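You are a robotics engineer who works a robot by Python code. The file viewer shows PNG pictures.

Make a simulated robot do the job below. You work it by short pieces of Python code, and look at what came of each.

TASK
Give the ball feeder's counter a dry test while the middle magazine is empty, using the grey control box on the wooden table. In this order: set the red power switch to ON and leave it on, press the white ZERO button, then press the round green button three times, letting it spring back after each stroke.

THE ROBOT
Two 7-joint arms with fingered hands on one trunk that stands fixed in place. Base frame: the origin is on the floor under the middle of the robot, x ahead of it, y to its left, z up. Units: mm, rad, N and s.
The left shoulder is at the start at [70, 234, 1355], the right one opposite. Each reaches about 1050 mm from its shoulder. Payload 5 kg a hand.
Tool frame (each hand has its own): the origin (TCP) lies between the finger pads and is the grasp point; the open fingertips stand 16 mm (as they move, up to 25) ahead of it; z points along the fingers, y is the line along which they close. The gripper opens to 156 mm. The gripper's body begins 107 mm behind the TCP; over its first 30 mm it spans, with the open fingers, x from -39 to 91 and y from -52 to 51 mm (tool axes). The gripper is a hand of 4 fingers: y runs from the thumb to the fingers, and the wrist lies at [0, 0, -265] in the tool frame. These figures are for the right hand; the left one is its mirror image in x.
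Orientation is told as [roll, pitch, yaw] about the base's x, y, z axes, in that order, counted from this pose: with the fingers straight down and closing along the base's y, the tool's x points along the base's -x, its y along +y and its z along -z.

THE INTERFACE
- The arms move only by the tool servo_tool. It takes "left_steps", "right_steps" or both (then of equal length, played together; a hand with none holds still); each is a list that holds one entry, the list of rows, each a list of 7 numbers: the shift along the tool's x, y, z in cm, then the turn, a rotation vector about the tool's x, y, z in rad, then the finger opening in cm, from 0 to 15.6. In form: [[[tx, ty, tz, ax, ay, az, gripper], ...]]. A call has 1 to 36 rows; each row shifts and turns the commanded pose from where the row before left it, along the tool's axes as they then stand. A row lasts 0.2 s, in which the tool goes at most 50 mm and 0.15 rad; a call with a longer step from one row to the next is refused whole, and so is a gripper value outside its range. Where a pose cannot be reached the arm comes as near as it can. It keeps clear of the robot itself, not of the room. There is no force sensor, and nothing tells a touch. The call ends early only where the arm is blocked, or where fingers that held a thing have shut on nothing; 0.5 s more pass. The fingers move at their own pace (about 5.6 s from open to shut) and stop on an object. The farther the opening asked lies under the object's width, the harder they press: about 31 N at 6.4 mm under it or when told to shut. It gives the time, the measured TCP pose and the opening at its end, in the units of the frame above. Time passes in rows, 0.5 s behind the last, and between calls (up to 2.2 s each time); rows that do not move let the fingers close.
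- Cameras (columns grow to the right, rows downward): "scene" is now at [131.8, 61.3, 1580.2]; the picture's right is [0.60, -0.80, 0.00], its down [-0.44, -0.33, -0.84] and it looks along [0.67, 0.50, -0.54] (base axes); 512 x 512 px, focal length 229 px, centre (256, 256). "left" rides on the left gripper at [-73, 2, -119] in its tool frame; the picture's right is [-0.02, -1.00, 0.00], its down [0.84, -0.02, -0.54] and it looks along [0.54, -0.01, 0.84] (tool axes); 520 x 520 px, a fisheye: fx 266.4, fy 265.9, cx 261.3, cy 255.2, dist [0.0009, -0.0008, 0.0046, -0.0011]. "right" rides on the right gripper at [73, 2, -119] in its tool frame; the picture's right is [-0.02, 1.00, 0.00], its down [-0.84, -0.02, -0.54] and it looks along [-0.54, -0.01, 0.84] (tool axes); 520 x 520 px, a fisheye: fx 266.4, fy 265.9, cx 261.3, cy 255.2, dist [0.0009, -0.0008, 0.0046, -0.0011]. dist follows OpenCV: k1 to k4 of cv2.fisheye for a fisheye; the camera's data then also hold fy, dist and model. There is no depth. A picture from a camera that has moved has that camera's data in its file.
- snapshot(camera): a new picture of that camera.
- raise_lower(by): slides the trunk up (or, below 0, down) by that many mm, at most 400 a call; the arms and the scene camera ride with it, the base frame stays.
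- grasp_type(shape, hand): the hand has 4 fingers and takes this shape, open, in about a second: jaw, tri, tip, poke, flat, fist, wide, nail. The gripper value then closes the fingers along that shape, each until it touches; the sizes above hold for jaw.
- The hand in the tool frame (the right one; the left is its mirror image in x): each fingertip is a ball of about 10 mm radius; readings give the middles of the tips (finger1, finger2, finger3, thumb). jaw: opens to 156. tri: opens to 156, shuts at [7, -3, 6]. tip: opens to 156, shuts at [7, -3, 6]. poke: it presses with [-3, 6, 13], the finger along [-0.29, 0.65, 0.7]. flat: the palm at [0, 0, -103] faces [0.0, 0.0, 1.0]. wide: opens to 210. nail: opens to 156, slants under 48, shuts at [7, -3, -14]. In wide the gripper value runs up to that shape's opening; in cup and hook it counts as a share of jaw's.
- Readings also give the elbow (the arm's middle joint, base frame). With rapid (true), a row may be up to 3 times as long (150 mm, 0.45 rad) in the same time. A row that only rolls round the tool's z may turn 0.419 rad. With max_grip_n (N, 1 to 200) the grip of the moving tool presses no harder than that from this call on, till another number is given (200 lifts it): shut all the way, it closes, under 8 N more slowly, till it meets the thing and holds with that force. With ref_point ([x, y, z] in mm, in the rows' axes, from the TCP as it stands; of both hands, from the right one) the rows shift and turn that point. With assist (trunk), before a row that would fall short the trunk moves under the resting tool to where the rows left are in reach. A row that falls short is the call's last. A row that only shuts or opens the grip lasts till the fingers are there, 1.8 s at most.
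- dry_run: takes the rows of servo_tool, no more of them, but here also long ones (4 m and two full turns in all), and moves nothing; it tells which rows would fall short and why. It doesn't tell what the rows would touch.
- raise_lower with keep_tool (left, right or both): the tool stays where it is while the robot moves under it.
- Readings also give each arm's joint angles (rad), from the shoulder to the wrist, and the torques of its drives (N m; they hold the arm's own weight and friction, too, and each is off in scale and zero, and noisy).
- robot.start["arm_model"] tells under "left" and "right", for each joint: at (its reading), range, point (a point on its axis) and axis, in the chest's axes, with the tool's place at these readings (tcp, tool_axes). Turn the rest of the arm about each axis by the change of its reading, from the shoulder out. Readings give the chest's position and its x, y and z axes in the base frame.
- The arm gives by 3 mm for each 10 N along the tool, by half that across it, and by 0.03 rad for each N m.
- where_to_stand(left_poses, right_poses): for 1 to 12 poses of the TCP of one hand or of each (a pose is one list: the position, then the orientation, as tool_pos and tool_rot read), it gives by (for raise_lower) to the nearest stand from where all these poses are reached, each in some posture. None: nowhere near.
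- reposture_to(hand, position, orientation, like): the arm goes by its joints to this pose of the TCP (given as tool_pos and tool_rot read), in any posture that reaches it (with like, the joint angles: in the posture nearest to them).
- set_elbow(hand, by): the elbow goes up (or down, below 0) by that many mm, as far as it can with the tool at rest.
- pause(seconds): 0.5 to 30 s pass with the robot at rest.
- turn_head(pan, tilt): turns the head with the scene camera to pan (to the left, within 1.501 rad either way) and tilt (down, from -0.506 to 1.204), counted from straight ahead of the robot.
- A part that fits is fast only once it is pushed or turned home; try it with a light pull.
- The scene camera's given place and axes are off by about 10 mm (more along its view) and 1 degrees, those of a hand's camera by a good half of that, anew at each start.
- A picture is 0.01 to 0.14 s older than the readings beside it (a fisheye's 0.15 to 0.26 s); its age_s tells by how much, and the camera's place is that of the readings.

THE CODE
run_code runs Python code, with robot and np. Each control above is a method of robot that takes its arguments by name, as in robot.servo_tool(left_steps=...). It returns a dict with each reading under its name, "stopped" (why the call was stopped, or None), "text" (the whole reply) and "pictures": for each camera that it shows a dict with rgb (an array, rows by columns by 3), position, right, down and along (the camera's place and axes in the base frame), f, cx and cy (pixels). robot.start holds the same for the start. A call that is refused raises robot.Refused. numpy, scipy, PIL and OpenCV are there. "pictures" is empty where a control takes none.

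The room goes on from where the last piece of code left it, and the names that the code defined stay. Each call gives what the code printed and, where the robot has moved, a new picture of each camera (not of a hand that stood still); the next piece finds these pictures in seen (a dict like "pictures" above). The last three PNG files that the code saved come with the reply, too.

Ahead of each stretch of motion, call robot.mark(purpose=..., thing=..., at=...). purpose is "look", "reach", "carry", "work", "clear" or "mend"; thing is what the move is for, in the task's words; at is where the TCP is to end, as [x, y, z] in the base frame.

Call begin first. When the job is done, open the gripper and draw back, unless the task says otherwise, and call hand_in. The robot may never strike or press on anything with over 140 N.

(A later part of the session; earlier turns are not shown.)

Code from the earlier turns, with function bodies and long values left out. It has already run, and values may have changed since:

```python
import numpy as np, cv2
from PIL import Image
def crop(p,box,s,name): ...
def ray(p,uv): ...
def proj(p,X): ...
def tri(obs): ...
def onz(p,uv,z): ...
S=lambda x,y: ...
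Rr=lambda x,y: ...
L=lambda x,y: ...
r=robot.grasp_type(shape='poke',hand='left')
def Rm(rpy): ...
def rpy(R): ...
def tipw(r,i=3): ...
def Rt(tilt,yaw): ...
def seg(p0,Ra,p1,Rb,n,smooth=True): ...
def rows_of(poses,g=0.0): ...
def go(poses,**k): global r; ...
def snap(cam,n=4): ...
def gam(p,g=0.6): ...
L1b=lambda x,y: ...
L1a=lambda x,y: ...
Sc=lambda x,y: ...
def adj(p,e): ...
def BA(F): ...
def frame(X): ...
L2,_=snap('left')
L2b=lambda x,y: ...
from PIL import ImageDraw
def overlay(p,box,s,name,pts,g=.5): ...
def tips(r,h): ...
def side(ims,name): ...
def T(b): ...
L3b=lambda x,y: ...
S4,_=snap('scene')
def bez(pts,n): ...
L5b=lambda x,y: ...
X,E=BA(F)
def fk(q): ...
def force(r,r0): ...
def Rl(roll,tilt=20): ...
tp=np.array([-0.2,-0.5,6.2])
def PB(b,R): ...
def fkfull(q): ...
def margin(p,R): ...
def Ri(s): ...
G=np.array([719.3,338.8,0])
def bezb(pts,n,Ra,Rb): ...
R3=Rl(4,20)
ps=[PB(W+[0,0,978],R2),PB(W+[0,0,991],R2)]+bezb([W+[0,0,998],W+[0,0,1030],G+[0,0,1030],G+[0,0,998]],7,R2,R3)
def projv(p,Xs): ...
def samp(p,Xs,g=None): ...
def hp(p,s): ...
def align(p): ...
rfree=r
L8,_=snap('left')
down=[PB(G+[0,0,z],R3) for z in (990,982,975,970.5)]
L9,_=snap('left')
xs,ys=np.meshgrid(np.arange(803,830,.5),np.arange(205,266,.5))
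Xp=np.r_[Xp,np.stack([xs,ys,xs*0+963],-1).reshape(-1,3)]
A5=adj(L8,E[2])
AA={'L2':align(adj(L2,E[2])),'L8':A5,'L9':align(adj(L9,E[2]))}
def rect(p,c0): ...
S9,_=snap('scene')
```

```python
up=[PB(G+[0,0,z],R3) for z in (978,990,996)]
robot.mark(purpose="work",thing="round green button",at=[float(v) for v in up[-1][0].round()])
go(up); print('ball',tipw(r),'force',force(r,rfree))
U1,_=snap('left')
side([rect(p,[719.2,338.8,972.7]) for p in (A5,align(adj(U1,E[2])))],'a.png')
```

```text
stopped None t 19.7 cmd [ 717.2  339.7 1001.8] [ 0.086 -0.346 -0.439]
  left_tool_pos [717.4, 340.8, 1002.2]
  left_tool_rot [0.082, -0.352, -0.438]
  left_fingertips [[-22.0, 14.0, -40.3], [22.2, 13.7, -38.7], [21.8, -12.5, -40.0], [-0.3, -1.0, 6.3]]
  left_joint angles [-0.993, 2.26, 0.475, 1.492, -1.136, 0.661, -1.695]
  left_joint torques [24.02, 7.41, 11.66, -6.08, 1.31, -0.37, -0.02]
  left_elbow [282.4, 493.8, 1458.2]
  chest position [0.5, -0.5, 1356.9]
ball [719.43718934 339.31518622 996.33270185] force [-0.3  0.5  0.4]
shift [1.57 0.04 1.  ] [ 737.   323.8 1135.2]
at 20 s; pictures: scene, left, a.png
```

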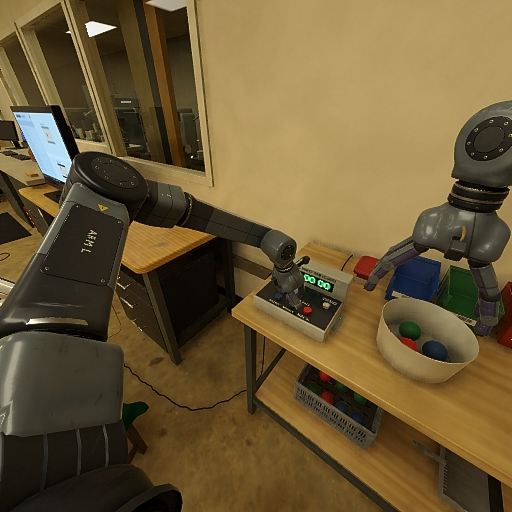

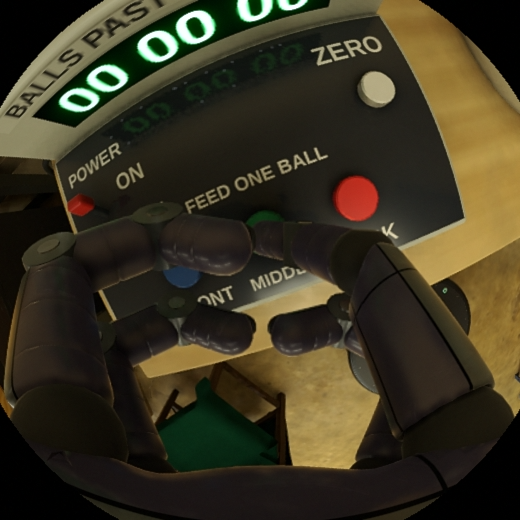

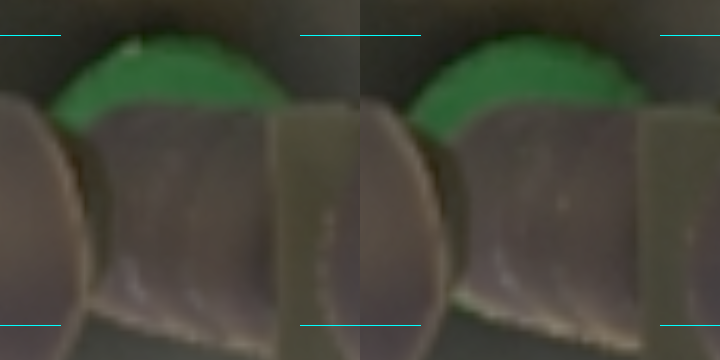

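```python
robot.mark(purpose="work",thing="round green button",at=[float(v) for v in down[-1][0].round()])
go(down); print('ball',tipw(r),'force',force(r,rfree))
D2,_=snap('left',2)
side([rect(p,[719.2,338.8,972.7]) for p in (AA['L2'],AA['L9'],align(adj(D2,E[2])))],'a.png')
```

```text
stopped None t 21.0 cmd [717.2 339.7 976.3] [ 0.086 -0.346 -0.439]
  left_tool_pos [717.1, 336.5, 983.5]
  left_tool_rot [0.083, -0.357, -0.44]
  left_fingertips [[-22.0, 14.0, -40.3], [22.2, 13.7, -38.7], [21.8, -12.5, -40.0], [0.3, 3.1, 4.7]]
  left_joint angles [-1.035, 2.276, 0.476, 1.478, -1.133, 0.62, -1.691]
  left_joint torques [17.86, 5.57, 5.61, -5.49, 0.05, 0.13, -0.02]
  left_elbow [289.4, 491.1, 1453.7]
  chest position [-1.0, -2.2, 1356.4]
ball [719.72718921 339.10840291 979.24745827] force [  3.2   3.5 -12. ]
shift [ 0.37 -0.99  0.91] [ 735.9  320.2 1117.3]
at 21 s; pictures: scene, left, a.png
```

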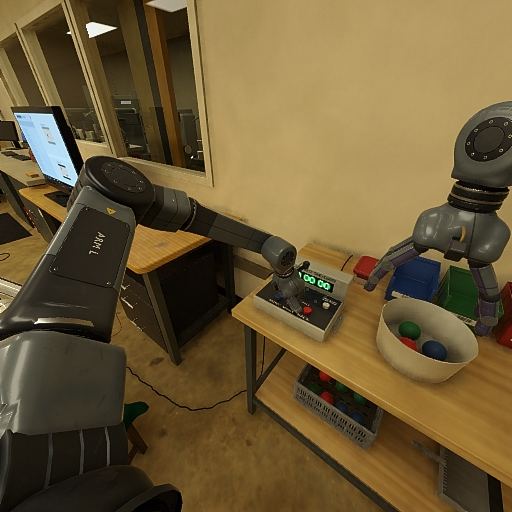

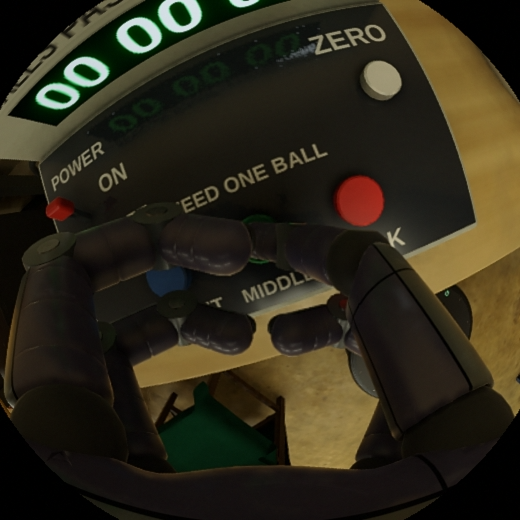

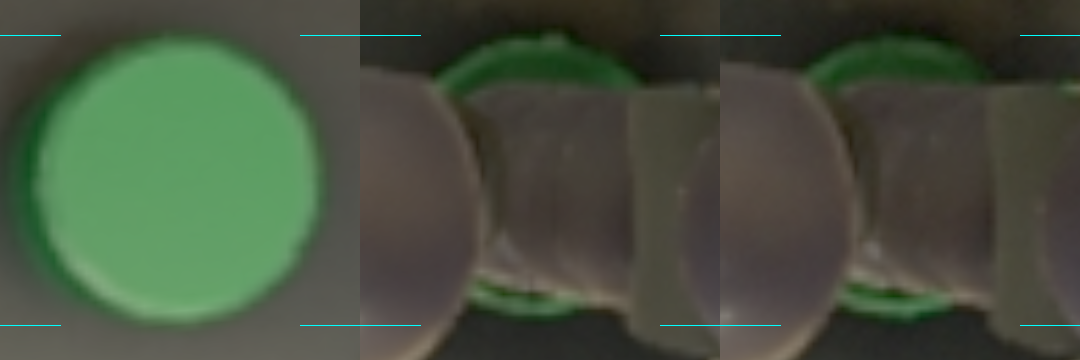

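```python
robot.mark(purpose="work",thing="round green button",at=[float(v) for v in up[-1][0].round()])
go(up); print('ball',tipw(r),'force',force(r,rfree))
assert tipw(r)[2]>992
robot.mark(purpose="work",thing="round green button",at=[float(v) for v in down[-1][0].round()])
go(down); print('ball',tipw(r),'force',force(r,rfree))
D3,_=snap('left',2)
side([rect(p,[719.2,338.8,972.7]) for p in (AA['L2'],AA['L9'],align(adj(D3,E[2])))],'a.png')
back=[PB(G+[0,0,978],R3),PB(G+[0,0,992],R3)]+[PB(b,R3) for b in ([716,340,1014],[706,345,1044],[688,356,1076],[664,371,1104],[642,386,1124],[627,396,1135],[620,400,1140])]
print(robot.dry_run(left_steps=[rows_of(back)])['text'])
```

```text
stopped None t 22.1 cmd [ 717.2  339.7 1001.8] [ 0.086 -0.346 -0.439]
  left_tool_pos [717.9, 339.5, 1000.9]
  left_tool_rot [0.082, -0.353, -0.44]
  left_fingertips [[-22.0, 14.0, -40.3], [22.2, 13.7, -38.7], [21.8, -12.5, -40.0], [-0.1, -0.8, 7.6]]
  left_joint angles [-0.993, 2.267, 0.471, 1.489, -1.129, 0.658, -1.696]
  left_joint torques [24.27, 6.65, 11.13, -6.03, 1.22, -0.37, -0.07]
  left_elbow [283.5, 494.0, 1460.8]
  chest position [0.1, 0.3, 1355.4]
ball [720.30011713 338.17685827 993.76566515] force [-0.3  1.1  0.5]
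stopped None t 23.4 cmd [717.2 339.7 976.3] [ 0.086 -0.346 -0.439]
  left_tool_pos [716.9, 337.7, 984.9]
  left_tool_rot [0.084, -0.36, -0.439]
  left_fingertips [[-22.0, 14.0, -40.3], [22.2, 13.7, -38.7], [21.8, -12.5, -40.0], [0.8, 3.1, 5.0]]
  left_joint angles [-1.037, 2.278, 0.475, 1.475, -1.126, 0.618, -1.7]
  left_joint torques [17.67, 4.59, 4.42, -5.45, -0.2, 0.27, 0.04]
  left_elbow [291.7, 492.9, 1453.5]
  chest position [-2.3, -0.4, 1356.8]
ball [719.21933894 340.48705314 980.19861704] force [  3.    4.8 -12.5]
shift [-0.34  0.38  0.24] [ 737.3  321.  1117.3]
every row is in reach
left fingertips at the last pose, as now bent (base frame): [[628.0, 409.0, 1191.0], [590.0, 425.0, 1175.0], [580.0, 402.0, 1173.0], [620.0, 404.0, 1141.0]]
at 23 s; pictures: scene, a.png
```

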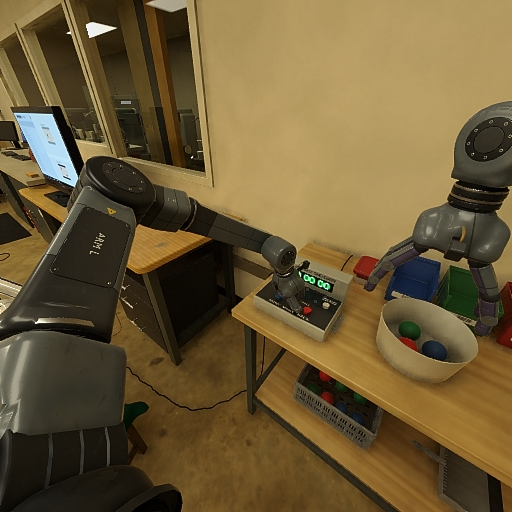

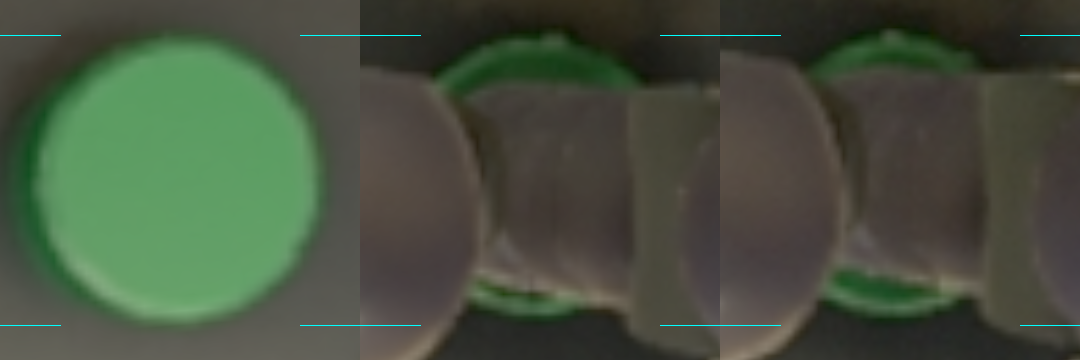

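```python
robot.mark(purpose="clear",thing="grey control box",at=[float(v) for v in back[-1][0].round()])
go(back)
r=robot.grasp_type(shape='jaw',hand='left'); print(r['left_tool_pos'],r['left_grip_width'],r['stopped'])
Lf,_=snap('left'); Sf,_=snap('scene')
crop(gam(Lf,.8),(90,0,440,200),3,'a.png')
crop(gam(Sf,.9),(210,200,370,350),6,'b.png')
```

```text
stopped None t 25.6 cmd [ 617.9  400.9 1145.8] [ 0.086 -0.346 -0.439]
  left_tool_pos [617.3, 400.7, 1144.9]
  left_tool_rot [0.082, -0.353, -0.441]
  left_fingertips [[-22.0, 14.0, -40.3], [22.2, 13.7, -38.7], [21.8, -12.5, -40.0], [0.4, 0.3, 5.2]]
  left_joint angles [-0.307, 1.854, 0.23, 1.791, -1.354, 1.066, -1.707]
  left_joint torques [17.09, 16.92, 13.92, -3.07, 1.35, -0.49, 0.03]
  left_elbow [132.9, 566.9, 1446.5]
  chest position [-0.6, 1.7, 1355.6]
[617.3, 400.7, 1144.8] 151.5 None
at 27 s; pictures: scene, left, a.png, b.png
```

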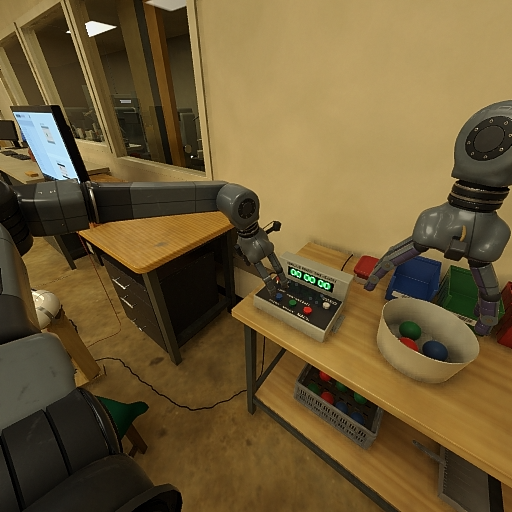

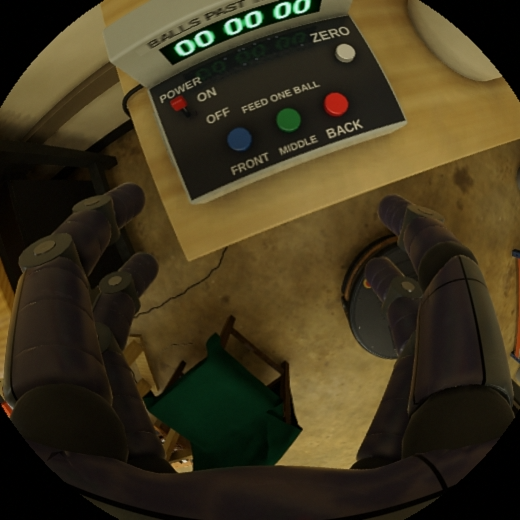

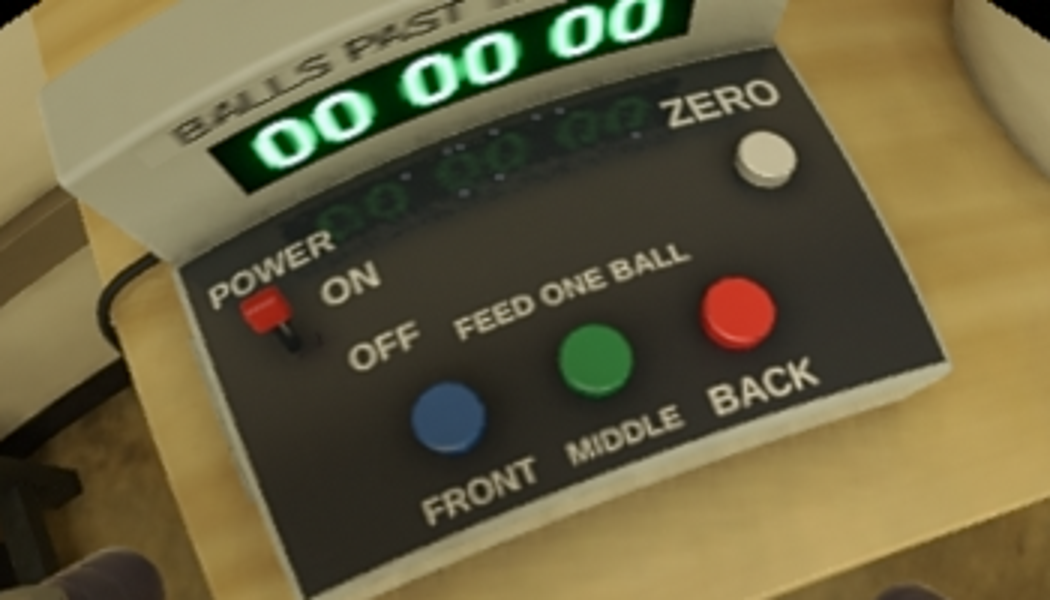

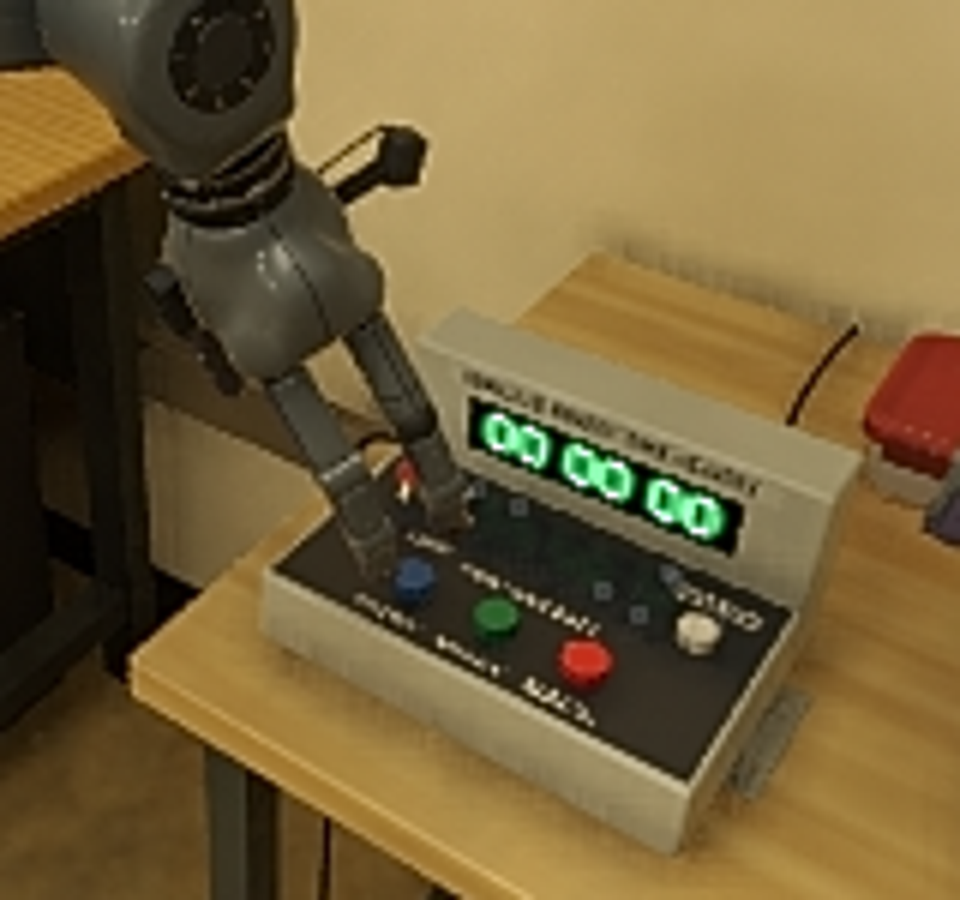

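Request:
hand_in()

```text
Handed in.
```

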